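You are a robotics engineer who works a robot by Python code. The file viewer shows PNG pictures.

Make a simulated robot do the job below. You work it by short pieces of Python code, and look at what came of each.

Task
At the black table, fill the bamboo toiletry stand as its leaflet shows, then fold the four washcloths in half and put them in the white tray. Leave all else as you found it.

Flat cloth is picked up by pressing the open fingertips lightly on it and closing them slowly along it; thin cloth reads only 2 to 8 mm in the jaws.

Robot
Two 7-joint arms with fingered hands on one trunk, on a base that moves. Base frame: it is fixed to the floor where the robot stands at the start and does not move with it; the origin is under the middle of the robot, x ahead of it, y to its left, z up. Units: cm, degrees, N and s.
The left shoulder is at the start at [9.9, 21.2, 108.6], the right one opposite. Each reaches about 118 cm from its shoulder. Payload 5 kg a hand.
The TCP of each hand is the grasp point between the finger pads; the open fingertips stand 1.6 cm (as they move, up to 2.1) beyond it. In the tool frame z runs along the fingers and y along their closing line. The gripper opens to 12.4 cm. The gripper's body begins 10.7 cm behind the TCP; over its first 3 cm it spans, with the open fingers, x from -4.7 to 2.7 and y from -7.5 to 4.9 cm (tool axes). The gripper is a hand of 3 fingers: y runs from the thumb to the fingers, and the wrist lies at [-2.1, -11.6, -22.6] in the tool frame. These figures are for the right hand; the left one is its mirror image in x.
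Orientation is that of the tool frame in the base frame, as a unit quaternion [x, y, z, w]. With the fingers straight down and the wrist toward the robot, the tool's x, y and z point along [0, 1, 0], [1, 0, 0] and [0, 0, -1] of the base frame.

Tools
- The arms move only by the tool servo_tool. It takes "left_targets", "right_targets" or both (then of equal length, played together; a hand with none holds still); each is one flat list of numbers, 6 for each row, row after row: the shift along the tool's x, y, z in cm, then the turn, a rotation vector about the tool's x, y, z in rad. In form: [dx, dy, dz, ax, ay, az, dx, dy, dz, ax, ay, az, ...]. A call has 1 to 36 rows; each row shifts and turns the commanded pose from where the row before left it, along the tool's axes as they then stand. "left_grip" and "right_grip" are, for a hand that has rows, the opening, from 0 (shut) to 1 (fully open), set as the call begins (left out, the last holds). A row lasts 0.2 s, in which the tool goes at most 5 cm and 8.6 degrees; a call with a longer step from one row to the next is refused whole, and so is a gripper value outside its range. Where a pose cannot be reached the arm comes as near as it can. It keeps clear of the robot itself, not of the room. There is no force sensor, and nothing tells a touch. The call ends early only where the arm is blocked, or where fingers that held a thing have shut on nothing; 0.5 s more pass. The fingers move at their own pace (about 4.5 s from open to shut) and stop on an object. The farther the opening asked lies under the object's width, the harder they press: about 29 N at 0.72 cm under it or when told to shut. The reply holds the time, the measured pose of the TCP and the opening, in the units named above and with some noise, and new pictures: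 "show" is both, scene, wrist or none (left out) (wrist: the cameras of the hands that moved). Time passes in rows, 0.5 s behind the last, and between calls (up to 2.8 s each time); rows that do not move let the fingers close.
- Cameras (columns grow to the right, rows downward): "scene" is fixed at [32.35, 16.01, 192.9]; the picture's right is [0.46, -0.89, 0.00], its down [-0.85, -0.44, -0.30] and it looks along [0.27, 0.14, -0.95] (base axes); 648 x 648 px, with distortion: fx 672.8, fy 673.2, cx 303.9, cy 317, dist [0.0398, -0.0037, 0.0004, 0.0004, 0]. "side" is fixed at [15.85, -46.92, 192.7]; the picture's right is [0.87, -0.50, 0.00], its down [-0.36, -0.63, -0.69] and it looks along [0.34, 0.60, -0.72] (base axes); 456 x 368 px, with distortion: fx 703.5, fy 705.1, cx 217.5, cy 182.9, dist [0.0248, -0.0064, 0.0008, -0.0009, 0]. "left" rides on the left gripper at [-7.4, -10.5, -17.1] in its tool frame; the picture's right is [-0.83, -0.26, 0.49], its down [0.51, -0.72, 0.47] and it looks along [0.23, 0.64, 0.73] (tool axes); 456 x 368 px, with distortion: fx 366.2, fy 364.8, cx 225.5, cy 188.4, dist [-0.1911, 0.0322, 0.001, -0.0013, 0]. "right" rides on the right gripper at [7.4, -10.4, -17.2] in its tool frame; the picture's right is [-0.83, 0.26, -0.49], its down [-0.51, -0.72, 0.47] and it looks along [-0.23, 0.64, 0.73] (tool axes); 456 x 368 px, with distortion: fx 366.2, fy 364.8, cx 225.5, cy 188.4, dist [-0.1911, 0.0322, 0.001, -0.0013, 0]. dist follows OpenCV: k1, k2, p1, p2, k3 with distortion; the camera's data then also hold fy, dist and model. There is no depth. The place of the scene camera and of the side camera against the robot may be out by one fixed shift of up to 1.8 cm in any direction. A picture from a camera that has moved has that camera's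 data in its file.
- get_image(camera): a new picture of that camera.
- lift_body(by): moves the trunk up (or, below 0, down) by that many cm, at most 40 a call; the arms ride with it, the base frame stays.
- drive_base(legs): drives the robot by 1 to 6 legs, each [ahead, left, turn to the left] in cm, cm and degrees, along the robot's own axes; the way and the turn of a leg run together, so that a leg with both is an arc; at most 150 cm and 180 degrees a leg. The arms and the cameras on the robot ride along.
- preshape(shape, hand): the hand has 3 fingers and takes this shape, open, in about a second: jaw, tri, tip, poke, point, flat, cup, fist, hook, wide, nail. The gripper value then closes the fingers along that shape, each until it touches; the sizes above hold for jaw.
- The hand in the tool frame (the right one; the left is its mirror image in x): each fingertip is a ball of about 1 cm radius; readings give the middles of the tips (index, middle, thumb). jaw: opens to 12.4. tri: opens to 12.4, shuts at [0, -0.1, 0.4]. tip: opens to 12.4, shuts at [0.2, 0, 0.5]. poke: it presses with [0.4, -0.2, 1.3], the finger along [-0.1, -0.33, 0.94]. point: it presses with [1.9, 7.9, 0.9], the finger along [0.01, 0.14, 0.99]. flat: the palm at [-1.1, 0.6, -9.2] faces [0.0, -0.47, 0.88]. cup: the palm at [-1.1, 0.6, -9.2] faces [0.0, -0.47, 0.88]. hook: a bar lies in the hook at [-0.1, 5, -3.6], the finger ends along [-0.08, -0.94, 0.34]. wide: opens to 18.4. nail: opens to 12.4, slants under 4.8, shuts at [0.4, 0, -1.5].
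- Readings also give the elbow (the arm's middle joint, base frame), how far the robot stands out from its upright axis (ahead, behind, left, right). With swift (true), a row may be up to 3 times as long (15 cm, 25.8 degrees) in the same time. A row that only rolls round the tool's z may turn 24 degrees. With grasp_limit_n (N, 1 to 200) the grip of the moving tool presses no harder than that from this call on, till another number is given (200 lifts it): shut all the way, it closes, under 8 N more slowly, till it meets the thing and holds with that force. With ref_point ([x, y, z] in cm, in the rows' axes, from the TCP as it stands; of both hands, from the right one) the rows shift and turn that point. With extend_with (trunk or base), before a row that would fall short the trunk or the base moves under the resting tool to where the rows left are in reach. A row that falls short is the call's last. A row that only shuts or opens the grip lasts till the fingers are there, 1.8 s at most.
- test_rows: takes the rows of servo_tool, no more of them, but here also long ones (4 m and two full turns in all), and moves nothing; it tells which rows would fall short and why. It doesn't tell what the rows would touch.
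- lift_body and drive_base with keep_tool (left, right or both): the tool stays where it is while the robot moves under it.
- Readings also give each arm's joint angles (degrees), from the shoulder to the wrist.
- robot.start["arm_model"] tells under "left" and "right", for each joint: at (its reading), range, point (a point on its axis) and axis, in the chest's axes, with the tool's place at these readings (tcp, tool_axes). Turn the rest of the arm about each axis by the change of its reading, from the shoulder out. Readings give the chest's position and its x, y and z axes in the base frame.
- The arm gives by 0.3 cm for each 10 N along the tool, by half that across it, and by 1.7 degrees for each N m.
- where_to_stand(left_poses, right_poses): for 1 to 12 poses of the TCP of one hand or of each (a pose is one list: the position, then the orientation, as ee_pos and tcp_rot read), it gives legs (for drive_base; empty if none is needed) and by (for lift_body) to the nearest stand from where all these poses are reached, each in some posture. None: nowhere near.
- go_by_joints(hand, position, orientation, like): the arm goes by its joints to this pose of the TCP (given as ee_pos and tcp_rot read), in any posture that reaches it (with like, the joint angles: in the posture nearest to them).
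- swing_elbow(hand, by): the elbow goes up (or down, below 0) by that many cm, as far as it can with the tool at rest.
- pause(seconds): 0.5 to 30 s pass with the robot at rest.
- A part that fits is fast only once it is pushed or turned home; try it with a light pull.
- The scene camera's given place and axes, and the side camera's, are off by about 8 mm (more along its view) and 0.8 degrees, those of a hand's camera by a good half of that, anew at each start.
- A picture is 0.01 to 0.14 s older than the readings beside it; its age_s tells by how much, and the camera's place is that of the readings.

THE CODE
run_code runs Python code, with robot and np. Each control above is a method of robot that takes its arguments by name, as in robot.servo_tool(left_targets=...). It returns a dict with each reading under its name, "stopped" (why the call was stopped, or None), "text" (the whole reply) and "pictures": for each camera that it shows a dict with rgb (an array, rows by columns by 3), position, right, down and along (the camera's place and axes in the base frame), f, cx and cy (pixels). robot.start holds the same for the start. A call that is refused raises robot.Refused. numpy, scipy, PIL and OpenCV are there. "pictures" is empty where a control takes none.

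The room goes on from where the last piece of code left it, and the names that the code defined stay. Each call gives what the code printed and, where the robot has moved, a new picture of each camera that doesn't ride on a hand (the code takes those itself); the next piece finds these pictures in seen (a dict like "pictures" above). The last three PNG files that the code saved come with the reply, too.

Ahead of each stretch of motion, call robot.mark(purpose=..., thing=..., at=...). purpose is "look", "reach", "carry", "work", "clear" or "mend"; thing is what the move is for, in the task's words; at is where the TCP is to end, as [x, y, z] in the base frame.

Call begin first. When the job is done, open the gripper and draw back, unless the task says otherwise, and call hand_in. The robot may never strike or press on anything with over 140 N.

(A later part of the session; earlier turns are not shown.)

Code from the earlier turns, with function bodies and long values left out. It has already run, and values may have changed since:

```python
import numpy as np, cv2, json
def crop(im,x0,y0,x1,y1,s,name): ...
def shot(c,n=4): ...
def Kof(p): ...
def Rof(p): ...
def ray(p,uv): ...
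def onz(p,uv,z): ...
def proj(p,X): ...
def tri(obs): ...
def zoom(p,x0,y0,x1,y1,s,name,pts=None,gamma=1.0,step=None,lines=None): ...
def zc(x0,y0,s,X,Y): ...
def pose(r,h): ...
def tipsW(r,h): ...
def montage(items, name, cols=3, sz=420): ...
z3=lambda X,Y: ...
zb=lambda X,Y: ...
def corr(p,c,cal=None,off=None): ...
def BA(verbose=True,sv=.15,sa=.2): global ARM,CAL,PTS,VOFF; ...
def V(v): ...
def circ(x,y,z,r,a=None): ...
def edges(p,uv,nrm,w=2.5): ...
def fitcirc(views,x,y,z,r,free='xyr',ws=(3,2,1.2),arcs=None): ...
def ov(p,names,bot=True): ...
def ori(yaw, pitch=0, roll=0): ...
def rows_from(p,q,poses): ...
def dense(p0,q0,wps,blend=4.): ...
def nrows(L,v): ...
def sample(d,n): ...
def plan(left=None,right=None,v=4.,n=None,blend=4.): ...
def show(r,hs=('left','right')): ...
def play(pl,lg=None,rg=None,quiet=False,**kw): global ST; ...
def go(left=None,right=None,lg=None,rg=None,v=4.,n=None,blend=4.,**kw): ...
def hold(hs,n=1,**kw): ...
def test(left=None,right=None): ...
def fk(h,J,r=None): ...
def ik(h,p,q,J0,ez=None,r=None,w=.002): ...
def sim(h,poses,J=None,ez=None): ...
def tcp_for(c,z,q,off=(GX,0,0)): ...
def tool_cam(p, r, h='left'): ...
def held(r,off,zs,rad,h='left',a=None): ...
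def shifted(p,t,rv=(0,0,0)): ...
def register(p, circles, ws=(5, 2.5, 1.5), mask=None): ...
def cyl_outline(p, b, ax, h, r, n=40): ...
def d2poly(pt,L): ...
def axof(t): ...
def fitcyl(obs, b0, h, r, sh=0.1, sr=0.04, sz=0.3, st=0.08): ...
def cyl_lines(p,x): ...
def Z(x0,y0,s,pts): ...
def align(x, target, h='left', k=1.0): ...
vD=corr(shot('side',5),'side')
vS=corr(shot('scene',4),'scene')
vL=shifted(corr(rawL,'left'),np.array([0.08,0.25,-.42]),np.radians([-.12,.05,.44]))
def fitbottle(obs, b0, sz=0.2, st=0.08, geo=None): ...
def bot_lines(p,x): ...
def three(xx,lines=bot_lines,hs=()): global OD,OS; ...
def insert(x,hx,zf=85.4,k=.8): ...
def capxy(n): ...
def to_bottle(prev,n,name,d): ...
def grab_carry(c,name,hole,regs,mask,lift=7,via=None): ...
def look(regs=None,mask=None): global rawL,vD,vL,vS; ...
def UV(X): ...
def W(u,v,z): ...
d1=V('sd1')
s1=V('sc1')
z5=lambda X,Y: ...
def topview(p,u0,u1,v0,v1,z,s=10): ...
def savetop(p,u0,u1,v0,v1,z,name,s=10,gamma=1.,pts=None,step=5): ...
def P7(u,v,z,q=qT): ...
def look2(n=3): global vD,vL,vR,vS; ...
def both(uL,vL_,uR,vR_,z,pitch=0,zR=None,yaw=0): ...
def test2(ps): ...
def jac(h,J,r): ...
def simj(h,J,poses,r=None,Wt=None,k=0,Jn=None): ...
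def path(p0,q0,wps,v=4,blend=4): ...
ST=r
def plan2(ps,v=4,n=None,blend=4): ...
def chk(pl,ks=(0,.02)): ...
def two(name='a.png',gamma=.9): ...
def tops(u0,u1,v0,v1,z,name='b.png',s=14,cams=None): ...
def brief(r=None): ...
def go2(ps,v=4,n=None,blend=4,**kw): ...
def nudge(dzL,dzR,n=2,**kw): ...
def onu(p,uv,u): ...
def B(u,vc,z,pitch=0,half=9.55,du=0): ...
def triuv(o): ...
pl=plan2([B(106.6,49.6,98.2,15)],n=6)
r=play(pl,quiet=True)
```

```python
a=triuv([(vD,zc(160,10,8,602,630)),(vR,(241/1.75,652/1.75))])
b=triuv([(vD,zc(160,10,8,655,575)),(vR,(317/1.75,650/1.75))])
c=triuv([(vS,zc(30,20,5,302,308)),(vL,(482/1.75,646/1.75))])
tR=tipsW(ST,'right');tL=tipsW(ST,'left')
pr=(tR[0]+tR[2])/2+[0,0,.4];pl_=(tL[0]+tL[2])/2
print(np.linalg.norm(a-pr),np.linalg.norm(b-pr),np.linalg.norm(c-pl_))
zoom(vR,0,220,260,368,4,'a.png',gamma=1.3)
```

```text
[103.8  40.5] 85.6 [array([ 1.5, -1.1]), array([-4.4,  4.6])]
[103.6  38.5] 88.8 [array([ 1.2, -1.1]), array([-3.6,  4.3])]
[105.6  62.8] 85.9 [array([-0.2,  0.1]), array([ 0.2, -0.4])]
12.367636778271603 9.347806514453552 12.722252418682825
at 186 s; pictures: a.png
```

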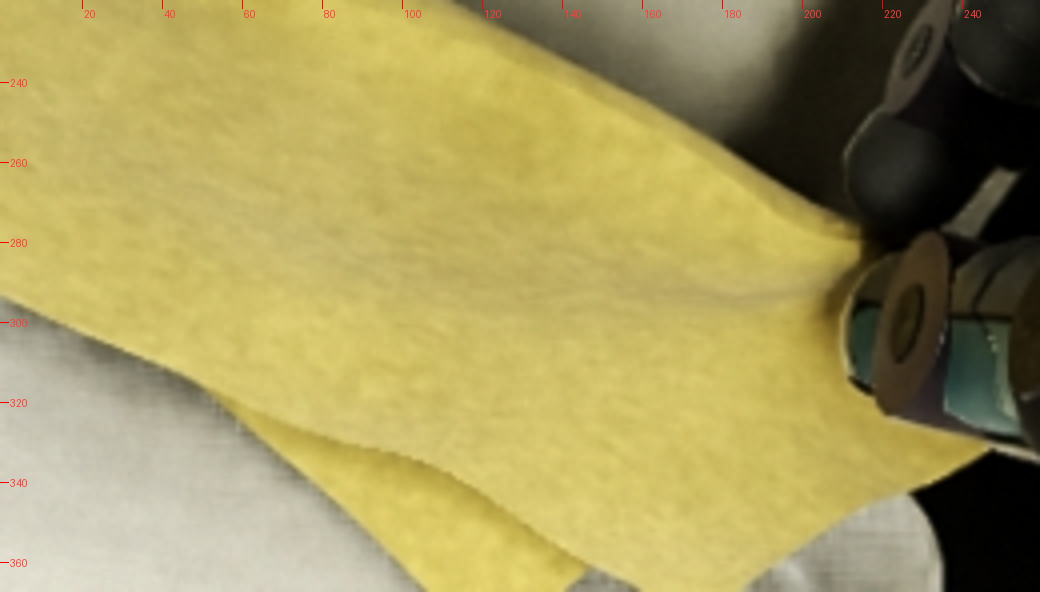

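```python
pl=plan2([B(105.3,49.6,96.6,15),B(101,49.6,94.6,15),B(96.5,49.6,90.6,15),B(94.0,49.6,87.9,15)],v=1.6,blend=2);chk(pl,ks=(.02,))
r=play(pl,quiet=True);brief(r)
look2(3);two();zoom(vD,120,10,260,160,6,'b.png',gamma=.8);zoom(vS,10,30,250,260,4,'c.png')
```

```text
13 every row is in reach
left 
left 0.02 end J [ 47.   4. -52.  77.  -8. -67.  55.] err 0.0 end elbow [47. 94.] 102.0 lowest [47. 94.] 102.0
right 0.02 end J [ 51.  50. -61.  89.  21. -42.  56.] err 0.0 end elbow [39. 16.] 115.0 lowest [39. 16.] 115.0
left uvz [93.61 59.08] 88.21 errz 0.31 rot [ 0.1  0.  -0.4] w 0.0 tips [[-0.9, 0.51, 0.67], [1.5, 0.49, 0.51], [-0.08, -1.84, 0.44]] elbow [50. 96.] 104.7 J [ 52.   7. -61.  78.  -3. -68.  62.]
right uvz [93.93 39.91] 87.63 errz 0.53 rot [-0.3 -0.5 -0.3] w 0.0 tips [[0.67, 0.23, 0.5], [-1.69, 0.02, 0.41], [-0.1, -1.92, 0.43]] elbow [41. 15.] 119.1 J [ 60.  52. -75.  90.  19. -40.  66.]
at 189 s; pictures: scene, side, a.png, b.png, c.png
```

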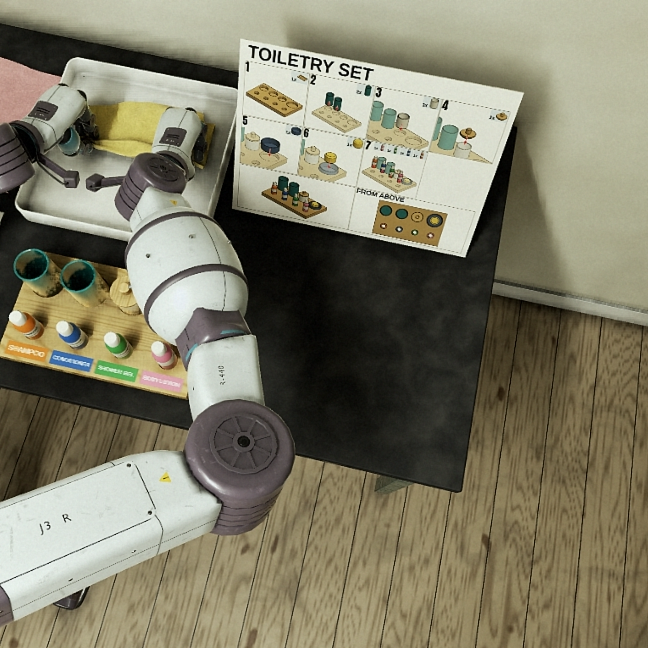

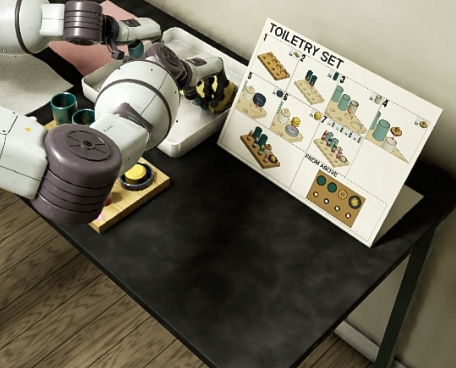

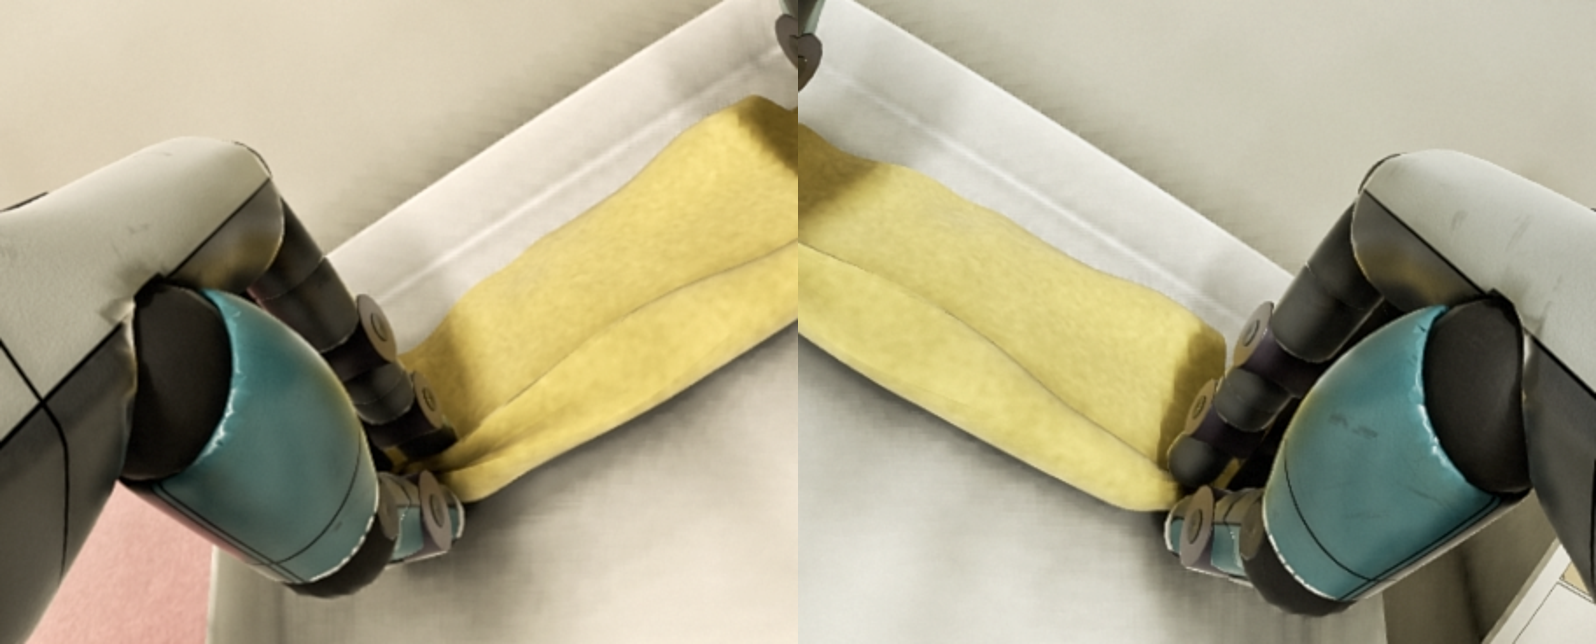

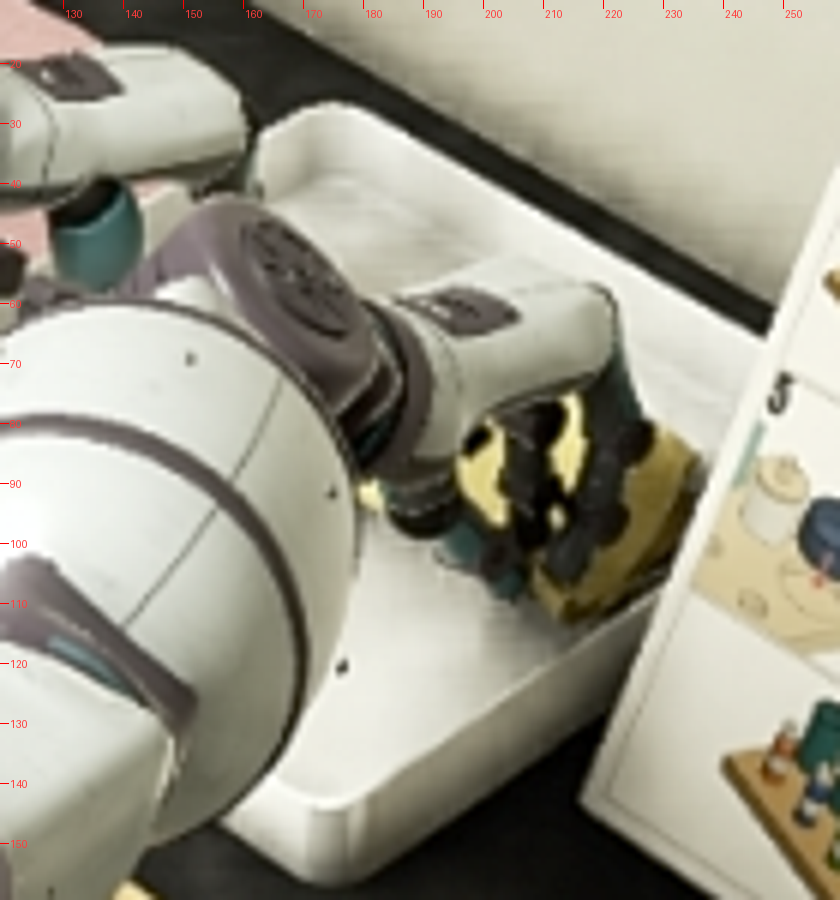

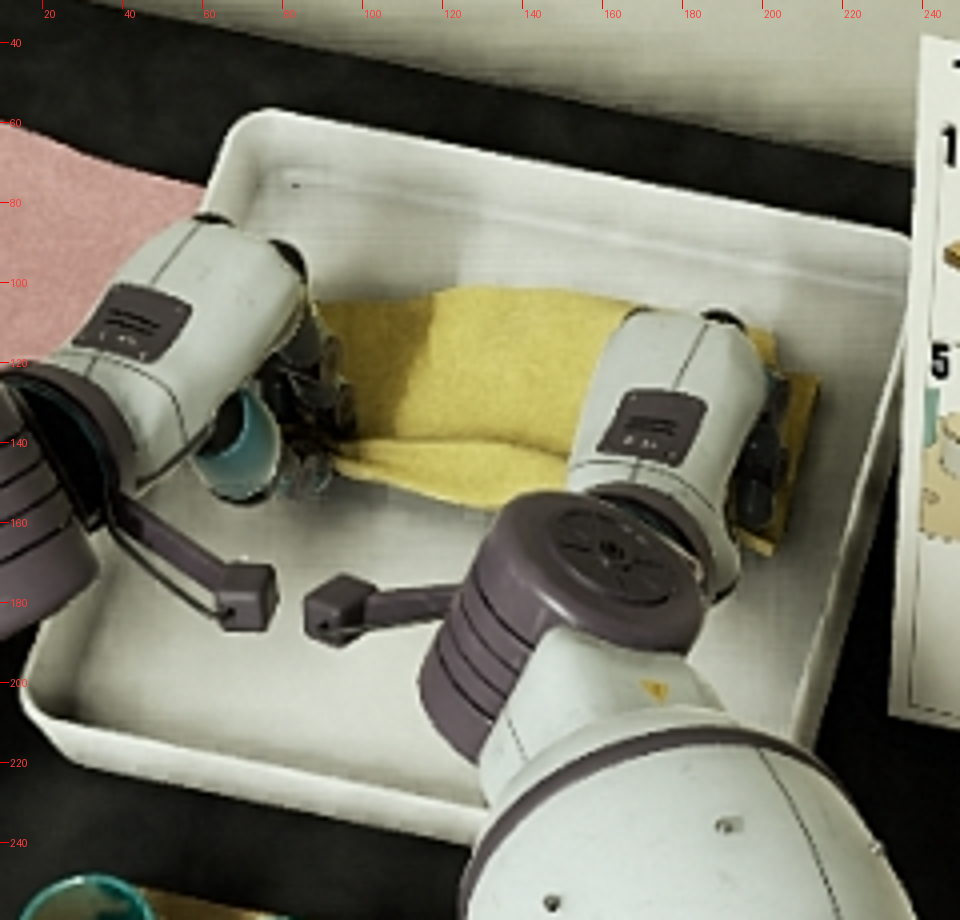

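```python
robot.mark(purpose='clear',thing='yellow washcloth',at=[float(x) for x in W(90,59,97)])
r=hold(['left','right'],1,lg=4.2,rg=4.2,quiet=True);brief(r)
look2(3);two();zoom(vS,10,30,250,260,4,'c.png')
```

```text
left uvz [93.64 59.05] 88.26 errz 0.36 rot [ 0.1  0.  -0.5] w 4.27 tips [[-0.91, 3.1, 0.49], [1.63, 3.02, 0.44], [-0.08, -3.19, 0.38]] elbow [50. 96.] 104.7 J [ 52.   7. -61.  78.  -3. -68.  62.]
right uvz [93.97 39.9 ] 87.66 errz 0.56 rot [-0.3 -0.5 -0.2] w 4.17 tips [[0.95, 3.03, 0.54], [-1.54, 3.04, 0.44], [-0.02, -3.2, 0.26]] elbow [41. 15.] 119.1 J [ 60.  52. -75.  89.  19. -40.  65.]
at 190 s; pictures: scene, side, a.png, c.png
```

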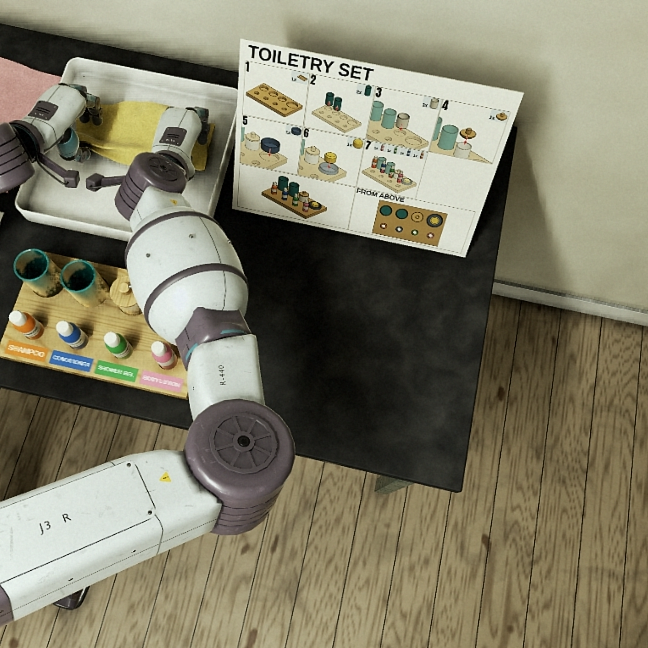

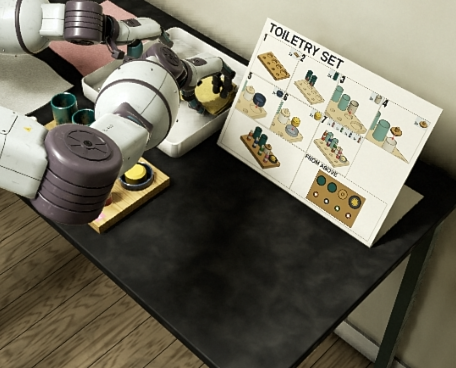

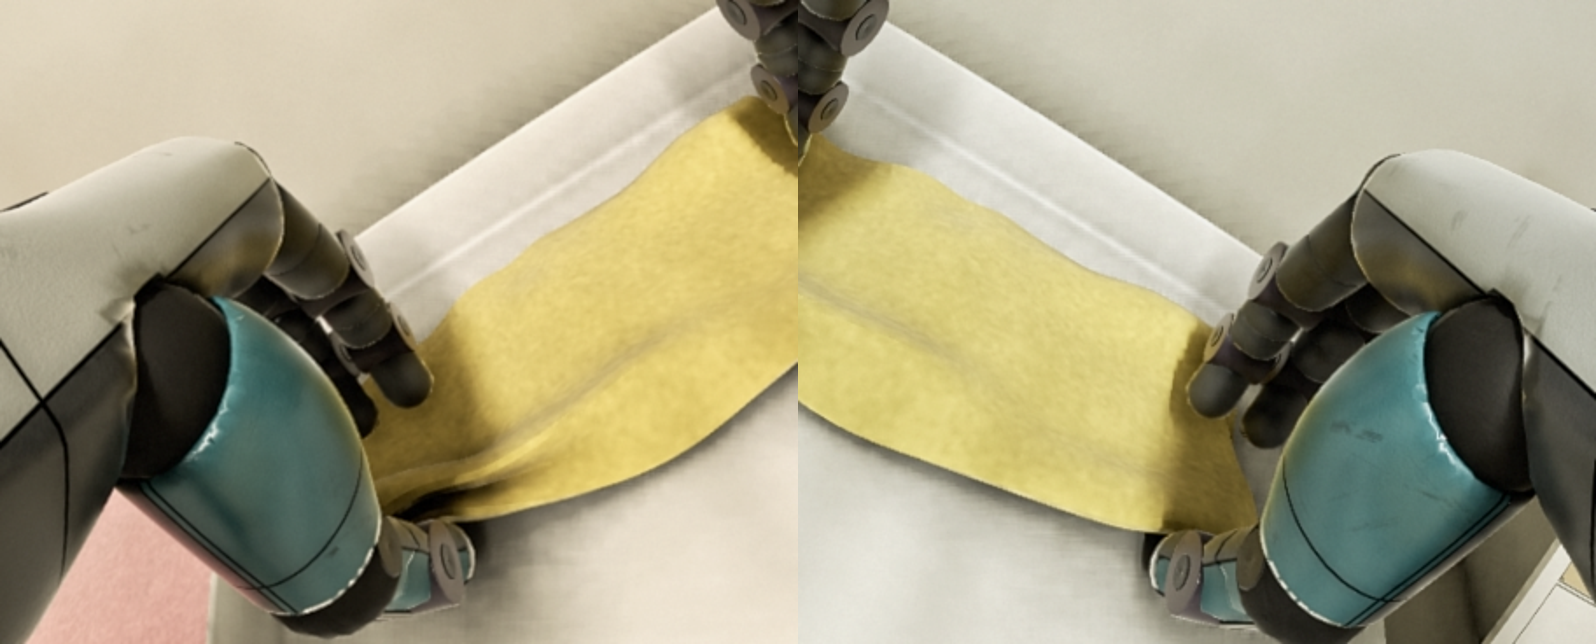

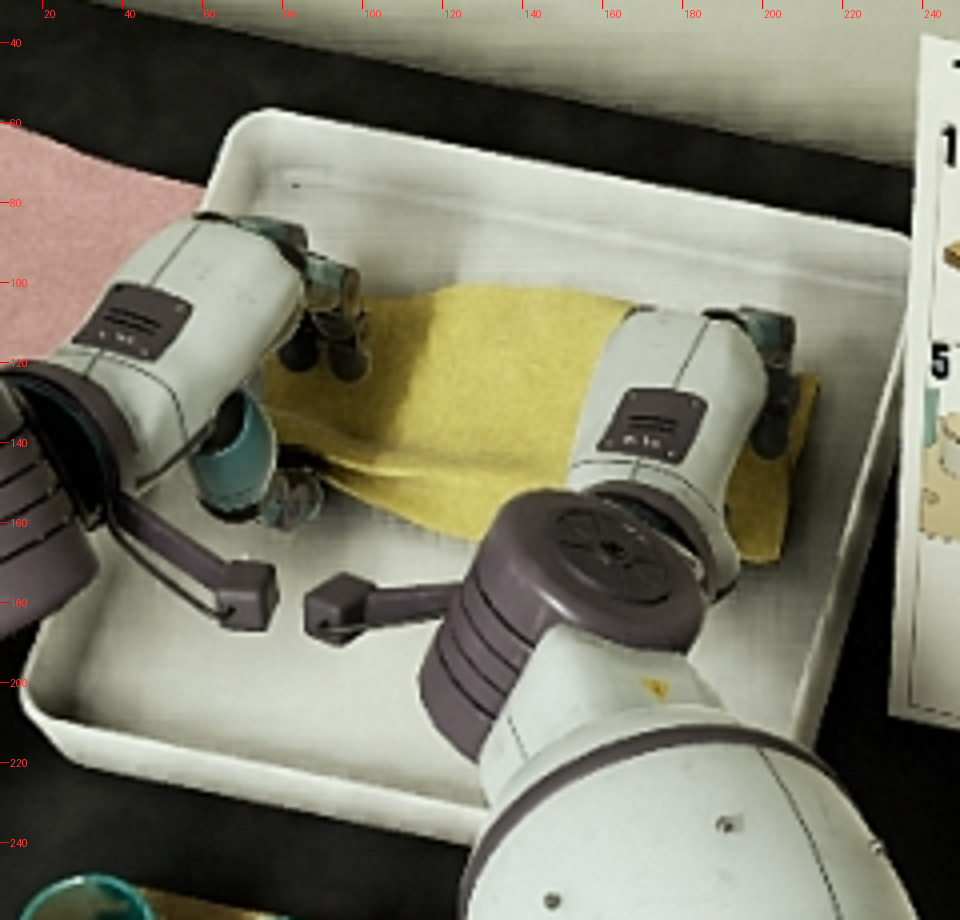

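```python
pl1=plan2([B(90,49.6,88.6,15),B(89,49.6,95,10)],v=2,blend=1.5)
r=play(pl1,quiet=True)
robot.mark(purpose='reach',thing='pink washcloth',at=[float(x) for x in W(94.6,91.3,86.5)])
pl=plan2([both(93,88,92,68.5,96,zR=95.2),both(94.7,91.3,93.7,72.1,90.5,zR=89.7)],v=3.8);chk(pl,ks=(.02,))
r=play(pl,quiet=True,lg=6.0,rg=6.0);brief(r)
look2(3);tops(75,115,60,105,85.0,'a.png');zoom(vS,10,30,250,260,4,'b.png');zoom(vD,70,10,260,160,5,'c.png')
```

```text
12 every row is in reach
left 
left 0.02 end J [ 48.  29. -41.  86.  26. -70.  34.] err 0.0 end elbow [ 45. 115.] 107.0 lowest [ 50. 100.] 105.0
right 0.02 end J [ 63.  22. -69.  82.  27. -70.  59.] err 0.0 end elbow [53. 36.] 113.0 lowest [53. 36.] 113.0
left uvz [94.51 91.25] 90.82 errz 0.32 rot [ 0.  -0.2 -0.3] w 5.92 tips [[-0.92, 3.93, 0.49], [1.57, 4.06, 0.56], [-0.03, -4.08, 0.35]] elbow [ 45. 117.] 108.72 J [ 51.  32. -46.  86.  28. -68.  38.]
right uvz [93.74 71.97] 90.19 errz 0.49 rot [-0.2 -0.3 -0.2] w 5.92 tips [[0.87, 3.86, 0.44], [-1.58, 4.01, 0.58], [-0.01, -4.03, 0.29]] elbow [55. 35.] 117.3 J [ 70.  24. -79.  82.  32. -68.  65.]
at 195 s; pictures: scene, side, a.png, b.png, c.png
```

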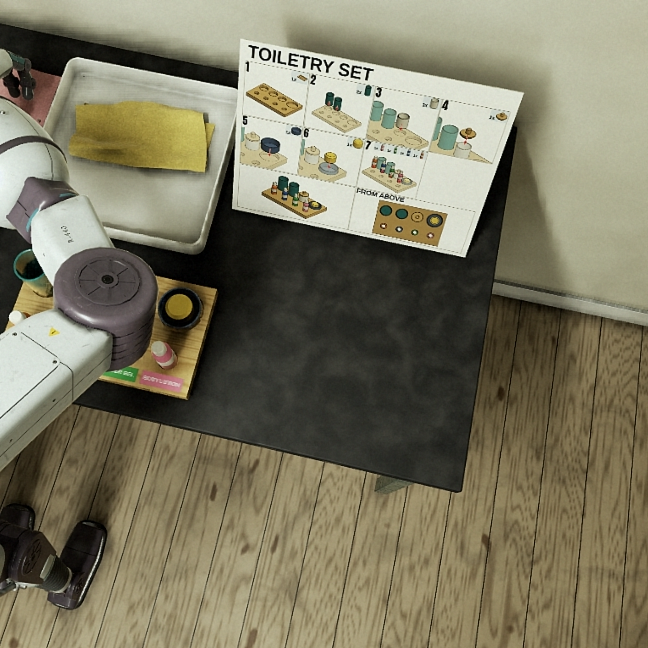

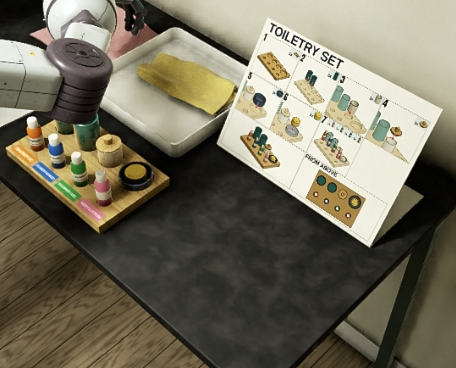

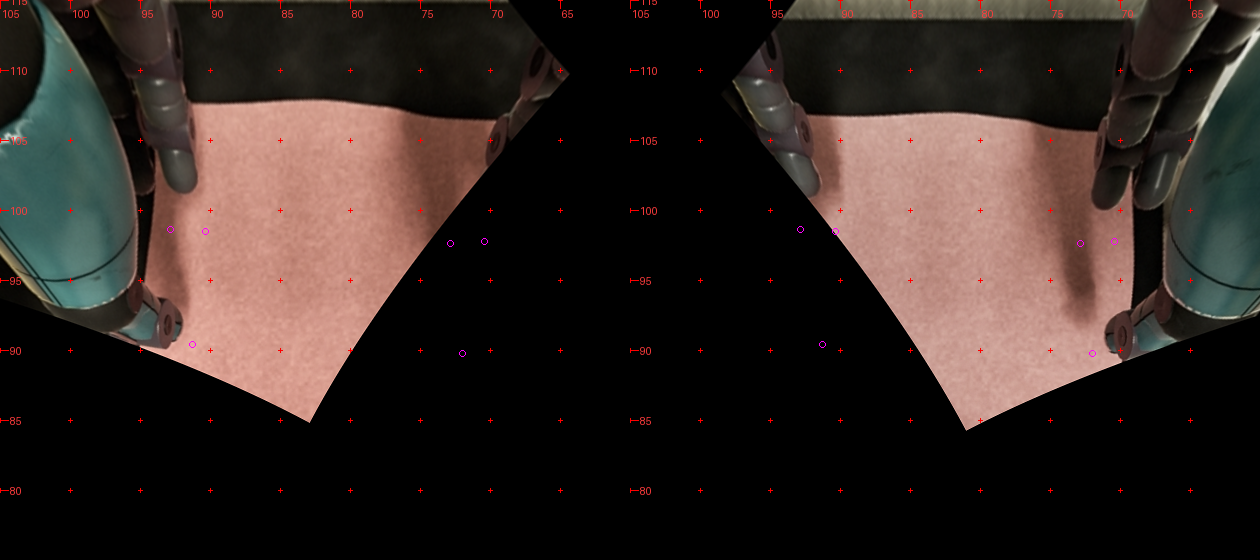

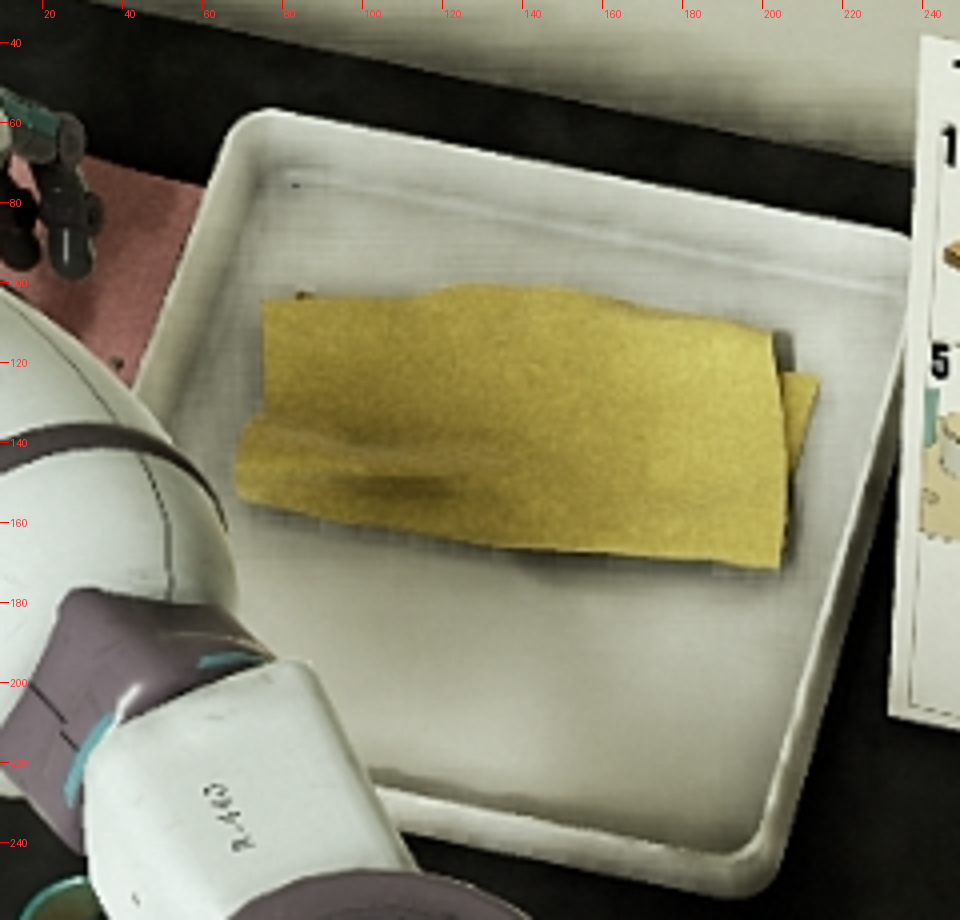

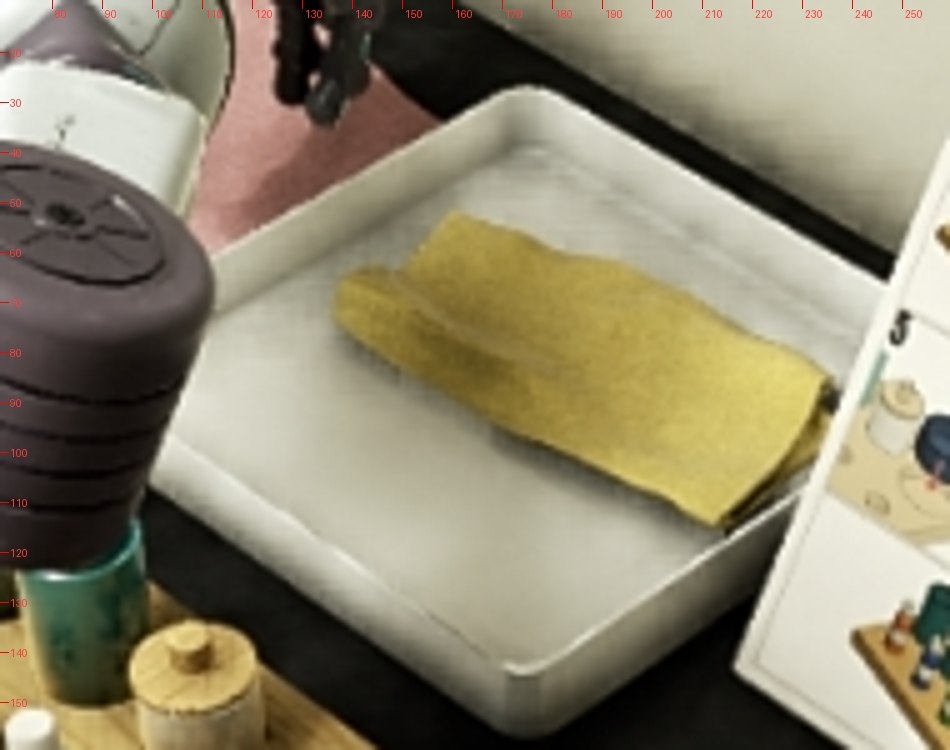

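```python
vS=corr(shot('scene',10),'scene');vD=corr(shot('side',10),'side')
tops(74,112,30,70,85.8,'a.png',s=18,cams=(vS,vD))
montage([(vS,200,130,25),(vD,228,98,22),(vS,85,120,25),(vD,150,62,22)],'b.png',cols=2,sz=600)
```

```text
at 195 s; pictures: a.png, b.png
```

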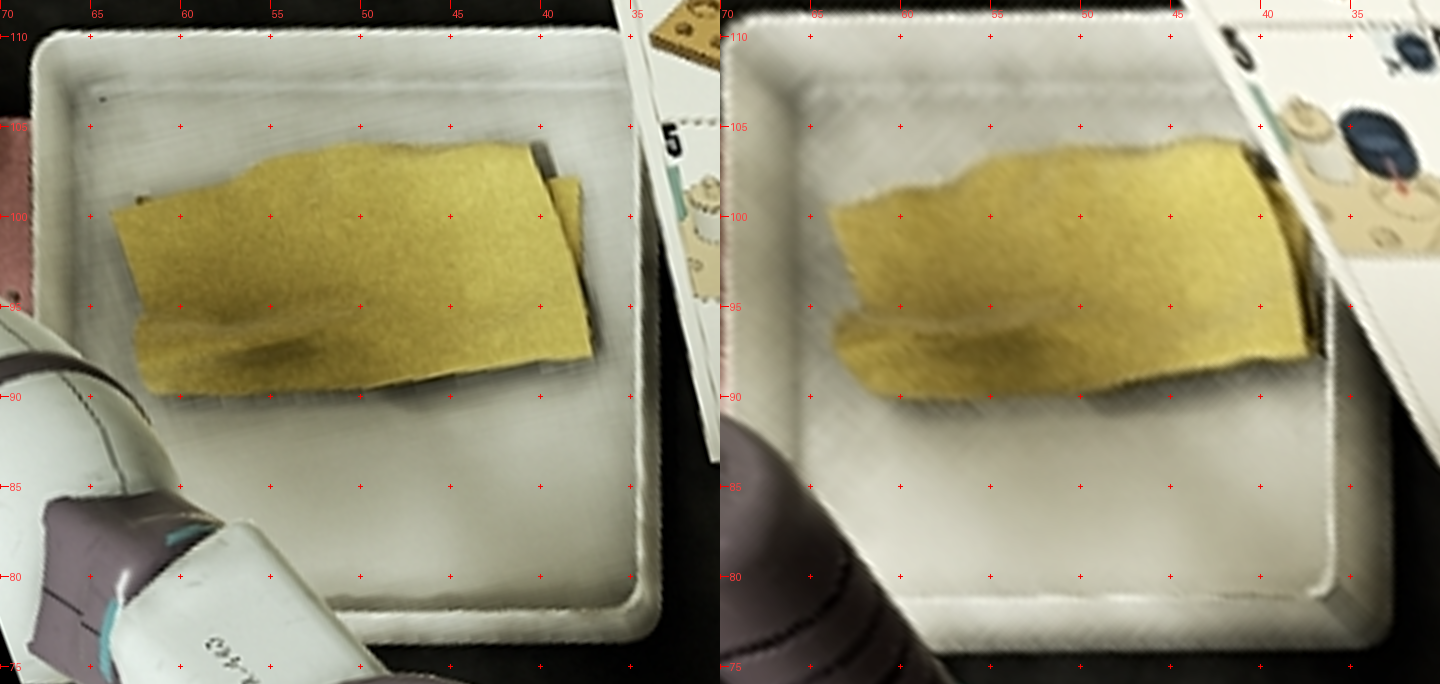

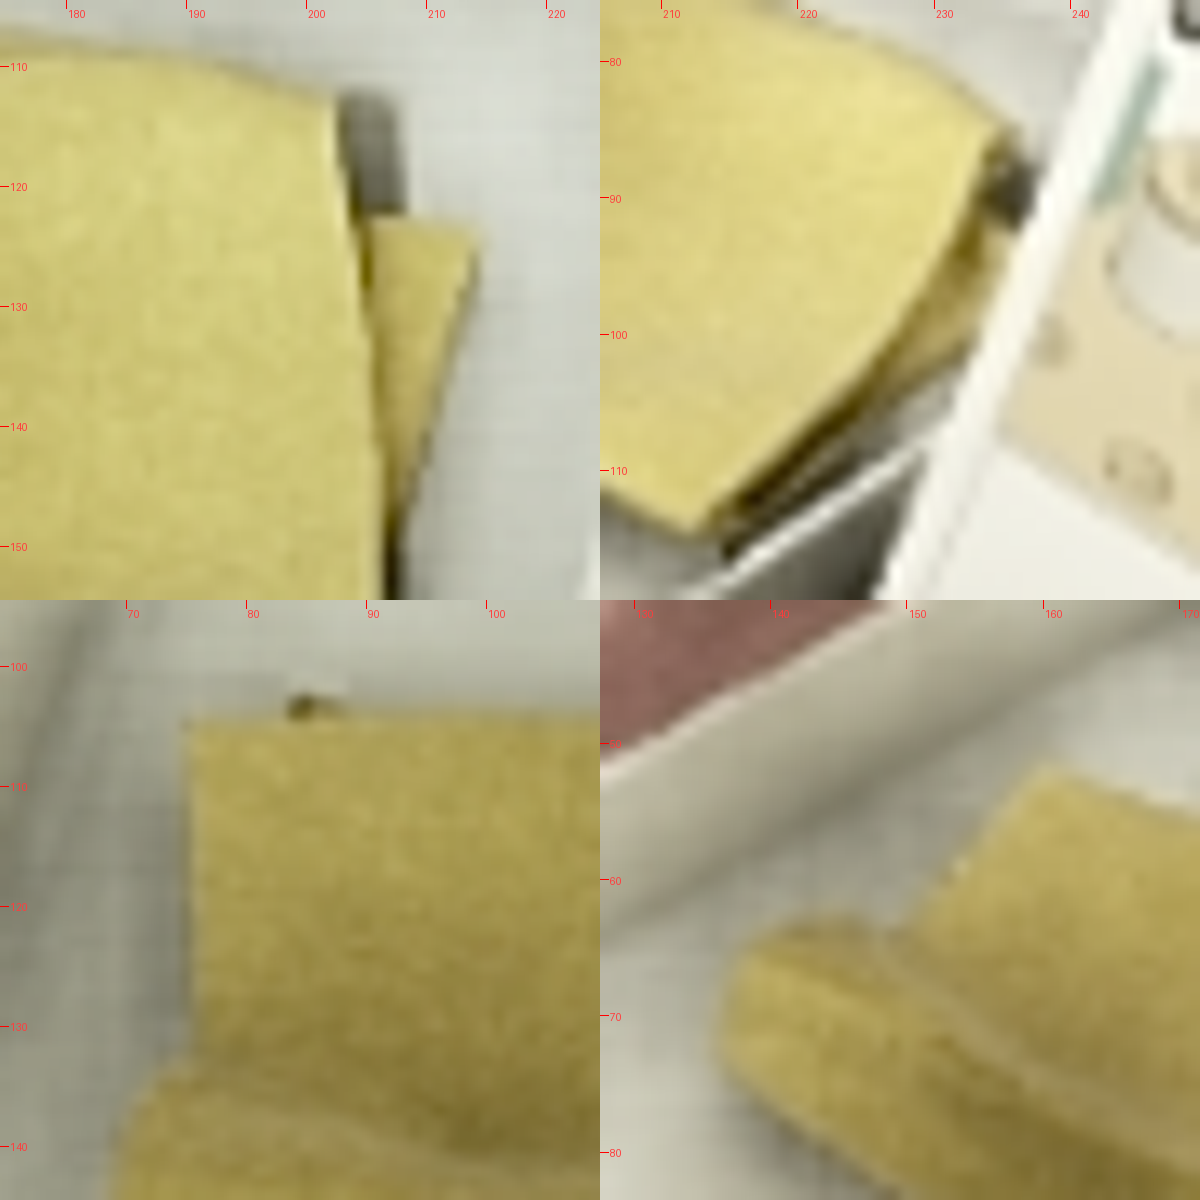

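```python
hov=(vL,vR,ST)
go2([both(95.0,91.5,93.8,72.2,86.3,zR=85.5)],v=1.6)
look2(3)
def plane_z(pa,pb,u0,u1,v0,v1,zs=np.arange(83.6,86.2,.05)):
    sc_=[]
    for z in zs:
        a=topview(pa,u0,u1,v0,v1,z,15).astype(np.float32).mean(2);b=topview(pb,u0,u1,v0,v1,z,15).astype(np.float32).mean(2)
        hp=lambda x: cv2.GaussianBlur(x,(0,0),1)-cv2.GaussianBlur(x,(0,0),6)
        a=hp(a)[12:-12,12:-12];b=hp(b)[12:-12,12:-12];sc_.append((a*b).sum()/np.sqrt((a*a).sum()*(b*b).sum()))
    return zs[np.argmax(sc_)].round(2),np.max(sc_).round(2)
print(plane_z(hov[0],vL,92,103,79,88),plane_z(hov[1],vR,92,103,76,85))
```

```text
left uvz [94.76 91.42] 86.63 errz 0.33 rot [ 0.  -0.3 -0.3] w 5.92 tips [[-0.92, 3.93, 0.49], [1.57, 4.06, 0.56], [-0.03, -4.08, 0.35]] elbow [ 45. 116.] 107.39 J [ 49.  31. -46.  83.  27. -64.  37.]
right uvz [93.79 72.04] 85.96 errz 0.46 rot [-0.2 -0.3 -0.1] w 5.92 tips [[0.87, 3.86, 0.44], [-1.58, 4.01, 0.58], [-0.01, -4.03, 0.29]] elbow [55. 36.] 115.49 J [ 68.  23. -80.  79.  30. -64.  66.]
(np.float64(85.1), np.float32(0.94)) (np.float64(84.05), np.float32(0.93))
at 197 s; pictures: scene, side
```

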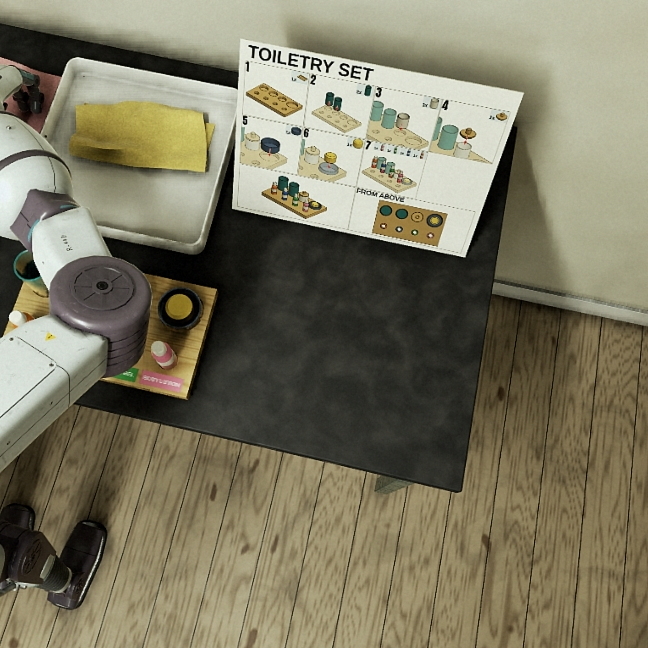

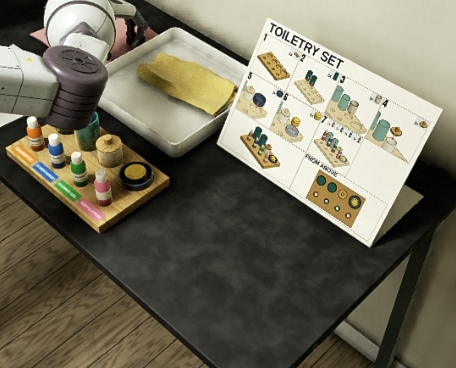

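```python
go2([both(95.15,91.5,94.1,72.2,86.12,zR=85.0)],n=2)
```

```text
left uvz [94.93 91.47] 86.54 errz 0.42 rot [ 0.  -0.3 -0.3] w 5.92 tips [[-0.92, 3.93, 0.49], [1.57, 4.06, 0.56], [-0.03, -4.08, 0.35]] elbow [ 45. 116.] 107.5 J [ 49.  31. -46.  82.  27. -64.  37.]
right uvz [94.03 72.07] 85.65 errz 0.65 rot [-0.2 -0.4 -0.1] w 5.92 tips [[0.87, 3.86, 0.44], [-1.57, 3.87, 0.39], [0.02, -4.18, 0.3]] elbow [55. 36.] 115.41 J [ 68.  22. -80.  78.  30. -64.  65.]
at 198 s; pictures: scene, side
```

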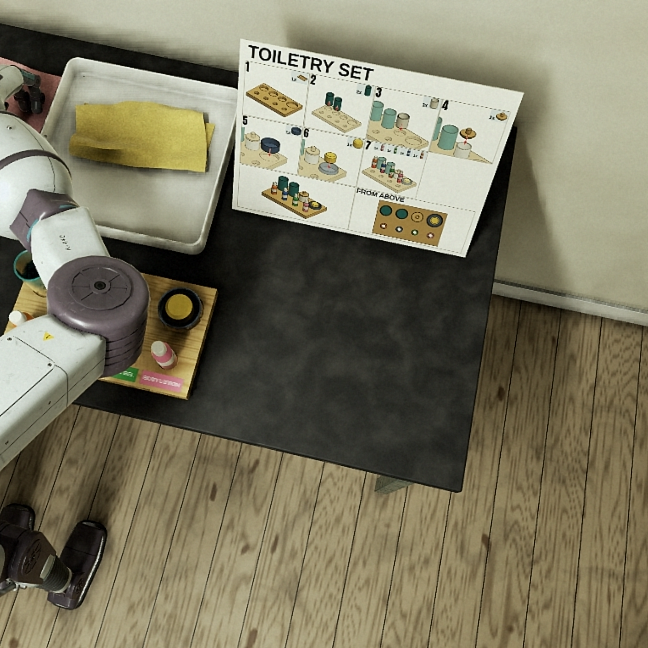

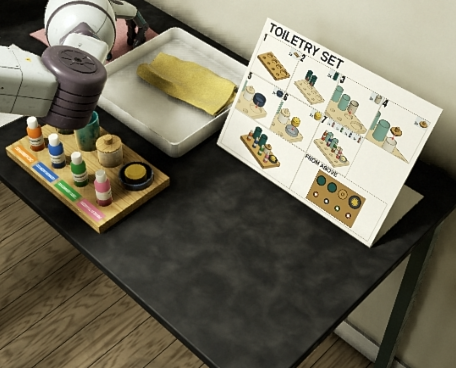

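```python
look2(3);pre=(vL,vR,ST)
robot.mark(purpose='work',thing='pink washcloth (fold in half)',at=[float(x) for x in W(94.9,91.5,102)])
r=hold(['left','right'],1,lg=0,rg=0,grasp_limit_n=7,quiet=True);brief(r);print(r['time'])
look2(3);two()
def shift_uv(pa,pb,z,u0,u1,v0,v1,m=5):
    s=15;a=topview(pa,u0,u1,v0,v1,z,s).astype(np.float32).mean(2);b=topview(pb,u0-m,u1+m,v0-1.5,v1+1.5,z,s).astype(np.float32).mean(2)
    hp=lambda x: cv2.GaussianBlur(x,(0,0),1)-cv2.GaussianBlur(x,(0,0),6)
    r=cv2.matchTemplate(hp(b),hp(a),cv2.TM_CCOEFF_NORMED);_,mx,_,(x,y)=cv2.minMaxLoc(r)
    return round(m-y/s,2),round(1.5-x/s,2),round(mx,2)
print('L far',shift_uv(pre[0],vL,85.1,101.5,105,86,89),'L near',shift_uv(pre[0],vL,85.1,87.5,90,84.5,88))
print('R far',shift_uv(pre[1],vR,84.05,100.5,104,74.5,77.5),'R near',shift_uv(pre[1],vR,84.05,86.8,89.3,75.5,79))
tops(75,115,60,105,84.6,'b.png')
```

```text
left uvz [94.95 91.42] 86.6 errz 0.48 rot [-0.  -0.4 -0.4] w 0.0 tips [[-0.85, 0.69, 0.54], [1.53, 0.37, 0.54], [-0.05, -1.37, 0.49]] elbow [ 45. 116.] 107.41 J [ 49.  31. -46.  82.  27. -64.  37.]
right uvz [94.05 72.11] 85.67 errz 0.67 rot [-0.2 -0.3 -0.1] w 0.42 tips [[0.85, -0.12, 0.32], [-1.46, 0.36, 0.37], [-0.06, -2.48, 0.29]] elbow [55. 36.] 115.41 J [ 68.  22. -80.  78.  30. -64.  65.]
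201.0
L far (-3.2, -0.03, 0.86) L near (0.13, -0.23, 0.71)
R far (-1.2, -0.17, 0.64) R near (0.6, -1.5, 0.41)
at 201 s; pictures: scene, side, a.png, b.png
```

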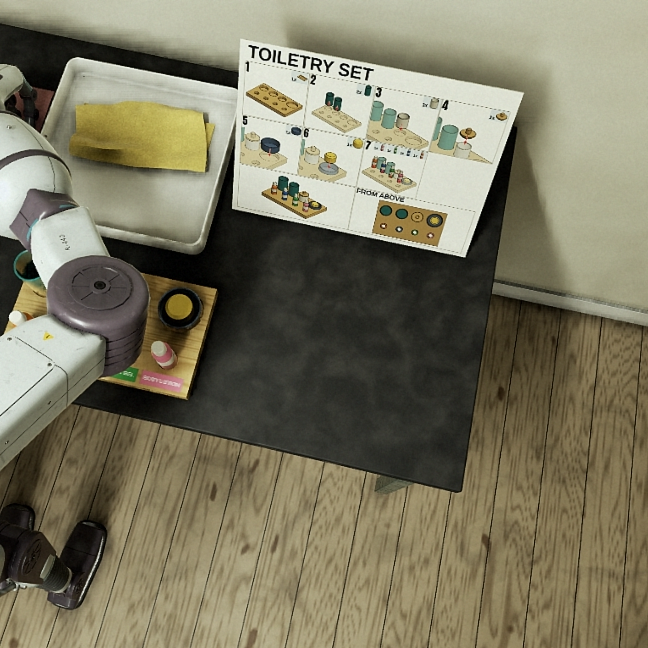

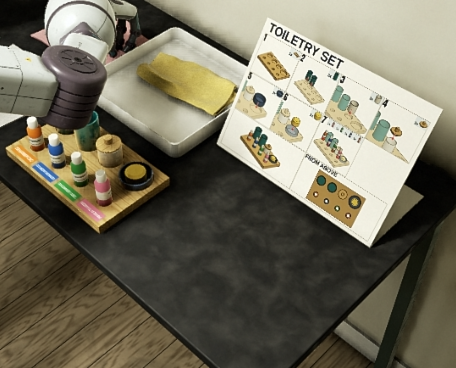

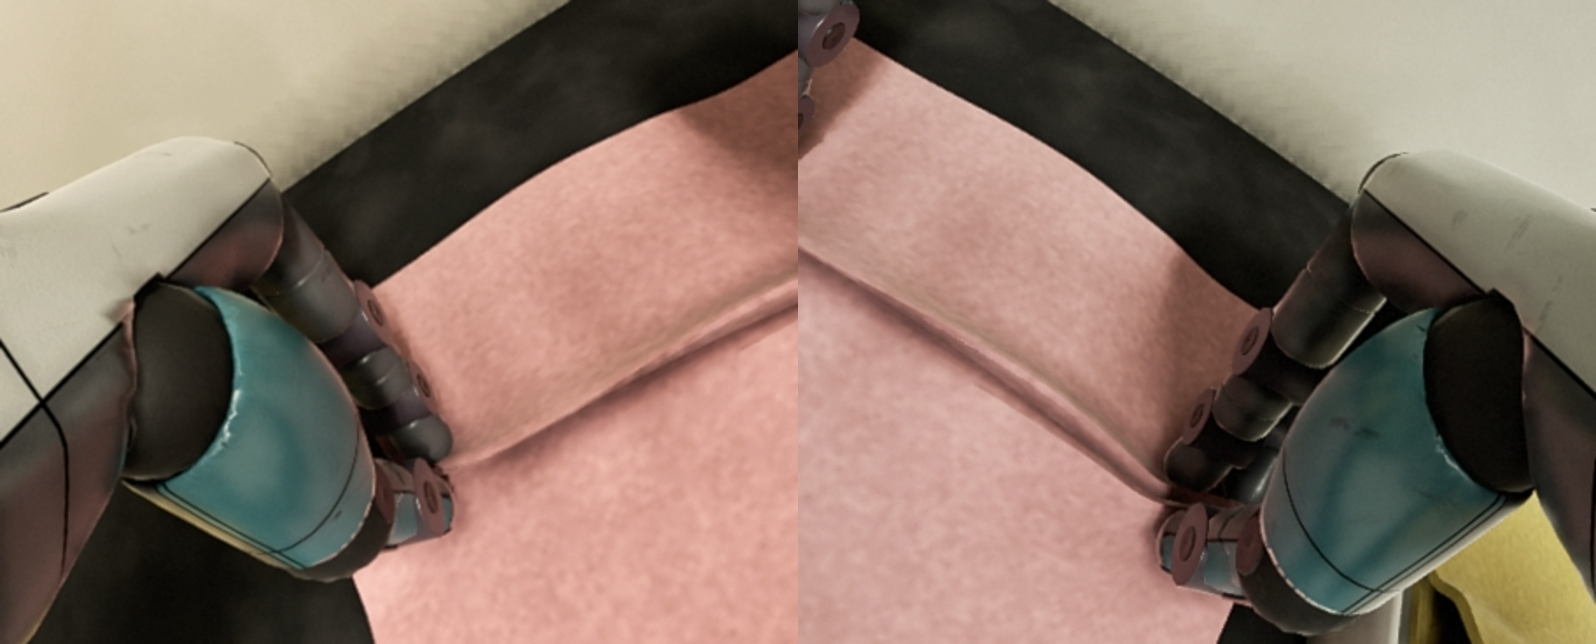

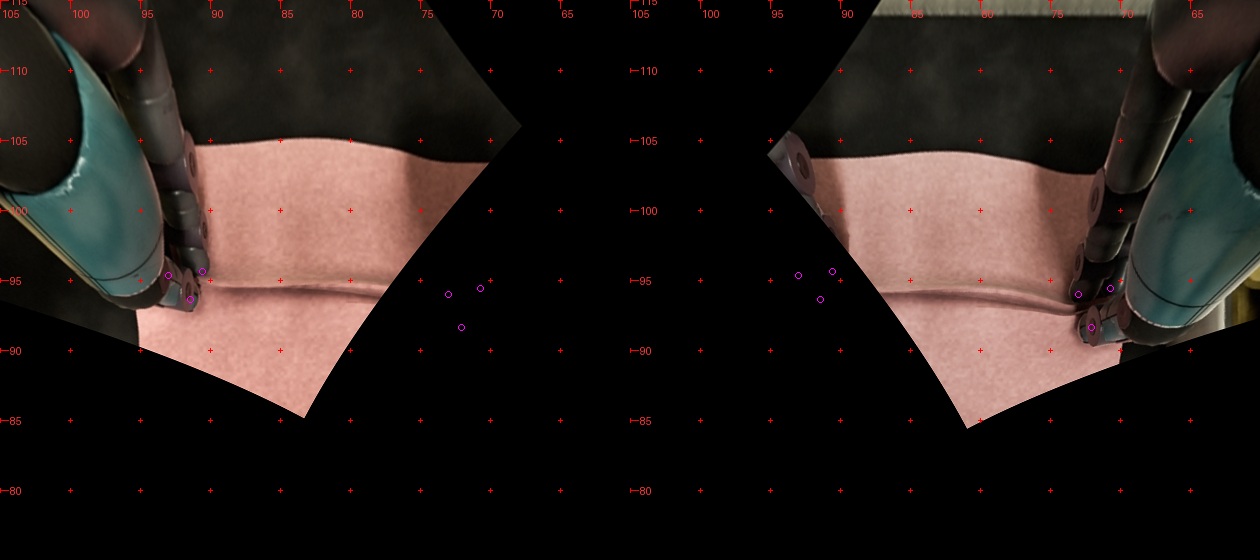

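```python
for v0 in(89,86,83,80): print('L',v0,'far',shift_uv(pre[0],vL,85.1,101.5,105,v0-3,v0),'near',shift_uv(pre[0],vL,85.1,89.3,91.8,v0-3,v0,m=3))
for v0 in(74.5,77,80): print('R',v0,'far',shift_uv(pre[1],vR,84.05,101.5,105,v0+1,v0+4),'near',shift_uv(pre[1],vR,84.05,88.5,90.8,v0,v0+2.5,m=3))
zoom(vL,190,200,330,330,7,'a.png',gamma=.8);zoom(vR,150,210,300,340,7,'b.png',gamma=.8)
zoom(vR,330,250,456,368,7,'c.png',gamma=.8)
```

```text
L 89 far (-3.2, -0.03, 0.86) near (0.0, -0.17, 0.86)
L 86 far (-3.13, 0.03, 0.9) near (0.0, -0.17, 0.83)
L 83 far (-3.13, 0.03, 0.93) near (0.13, -0.17, 0.92)
L 80 far (-3.27, 0.03, 0.63) near (-2.4, 1.5, 0.97)
R 74.5 far (-1.67, -0.23, 0.57) near (0.67, -0.23, 0.56)
R 77 far (-3.2, 0.03, 0.86) near (0.33, -0.23, 0.78)
R 80 far (-3.13, 0.03, 0.9) near (0.2, -0.23, 0.88)
at 201 s; pictures: a.png, b.png, c.png
```

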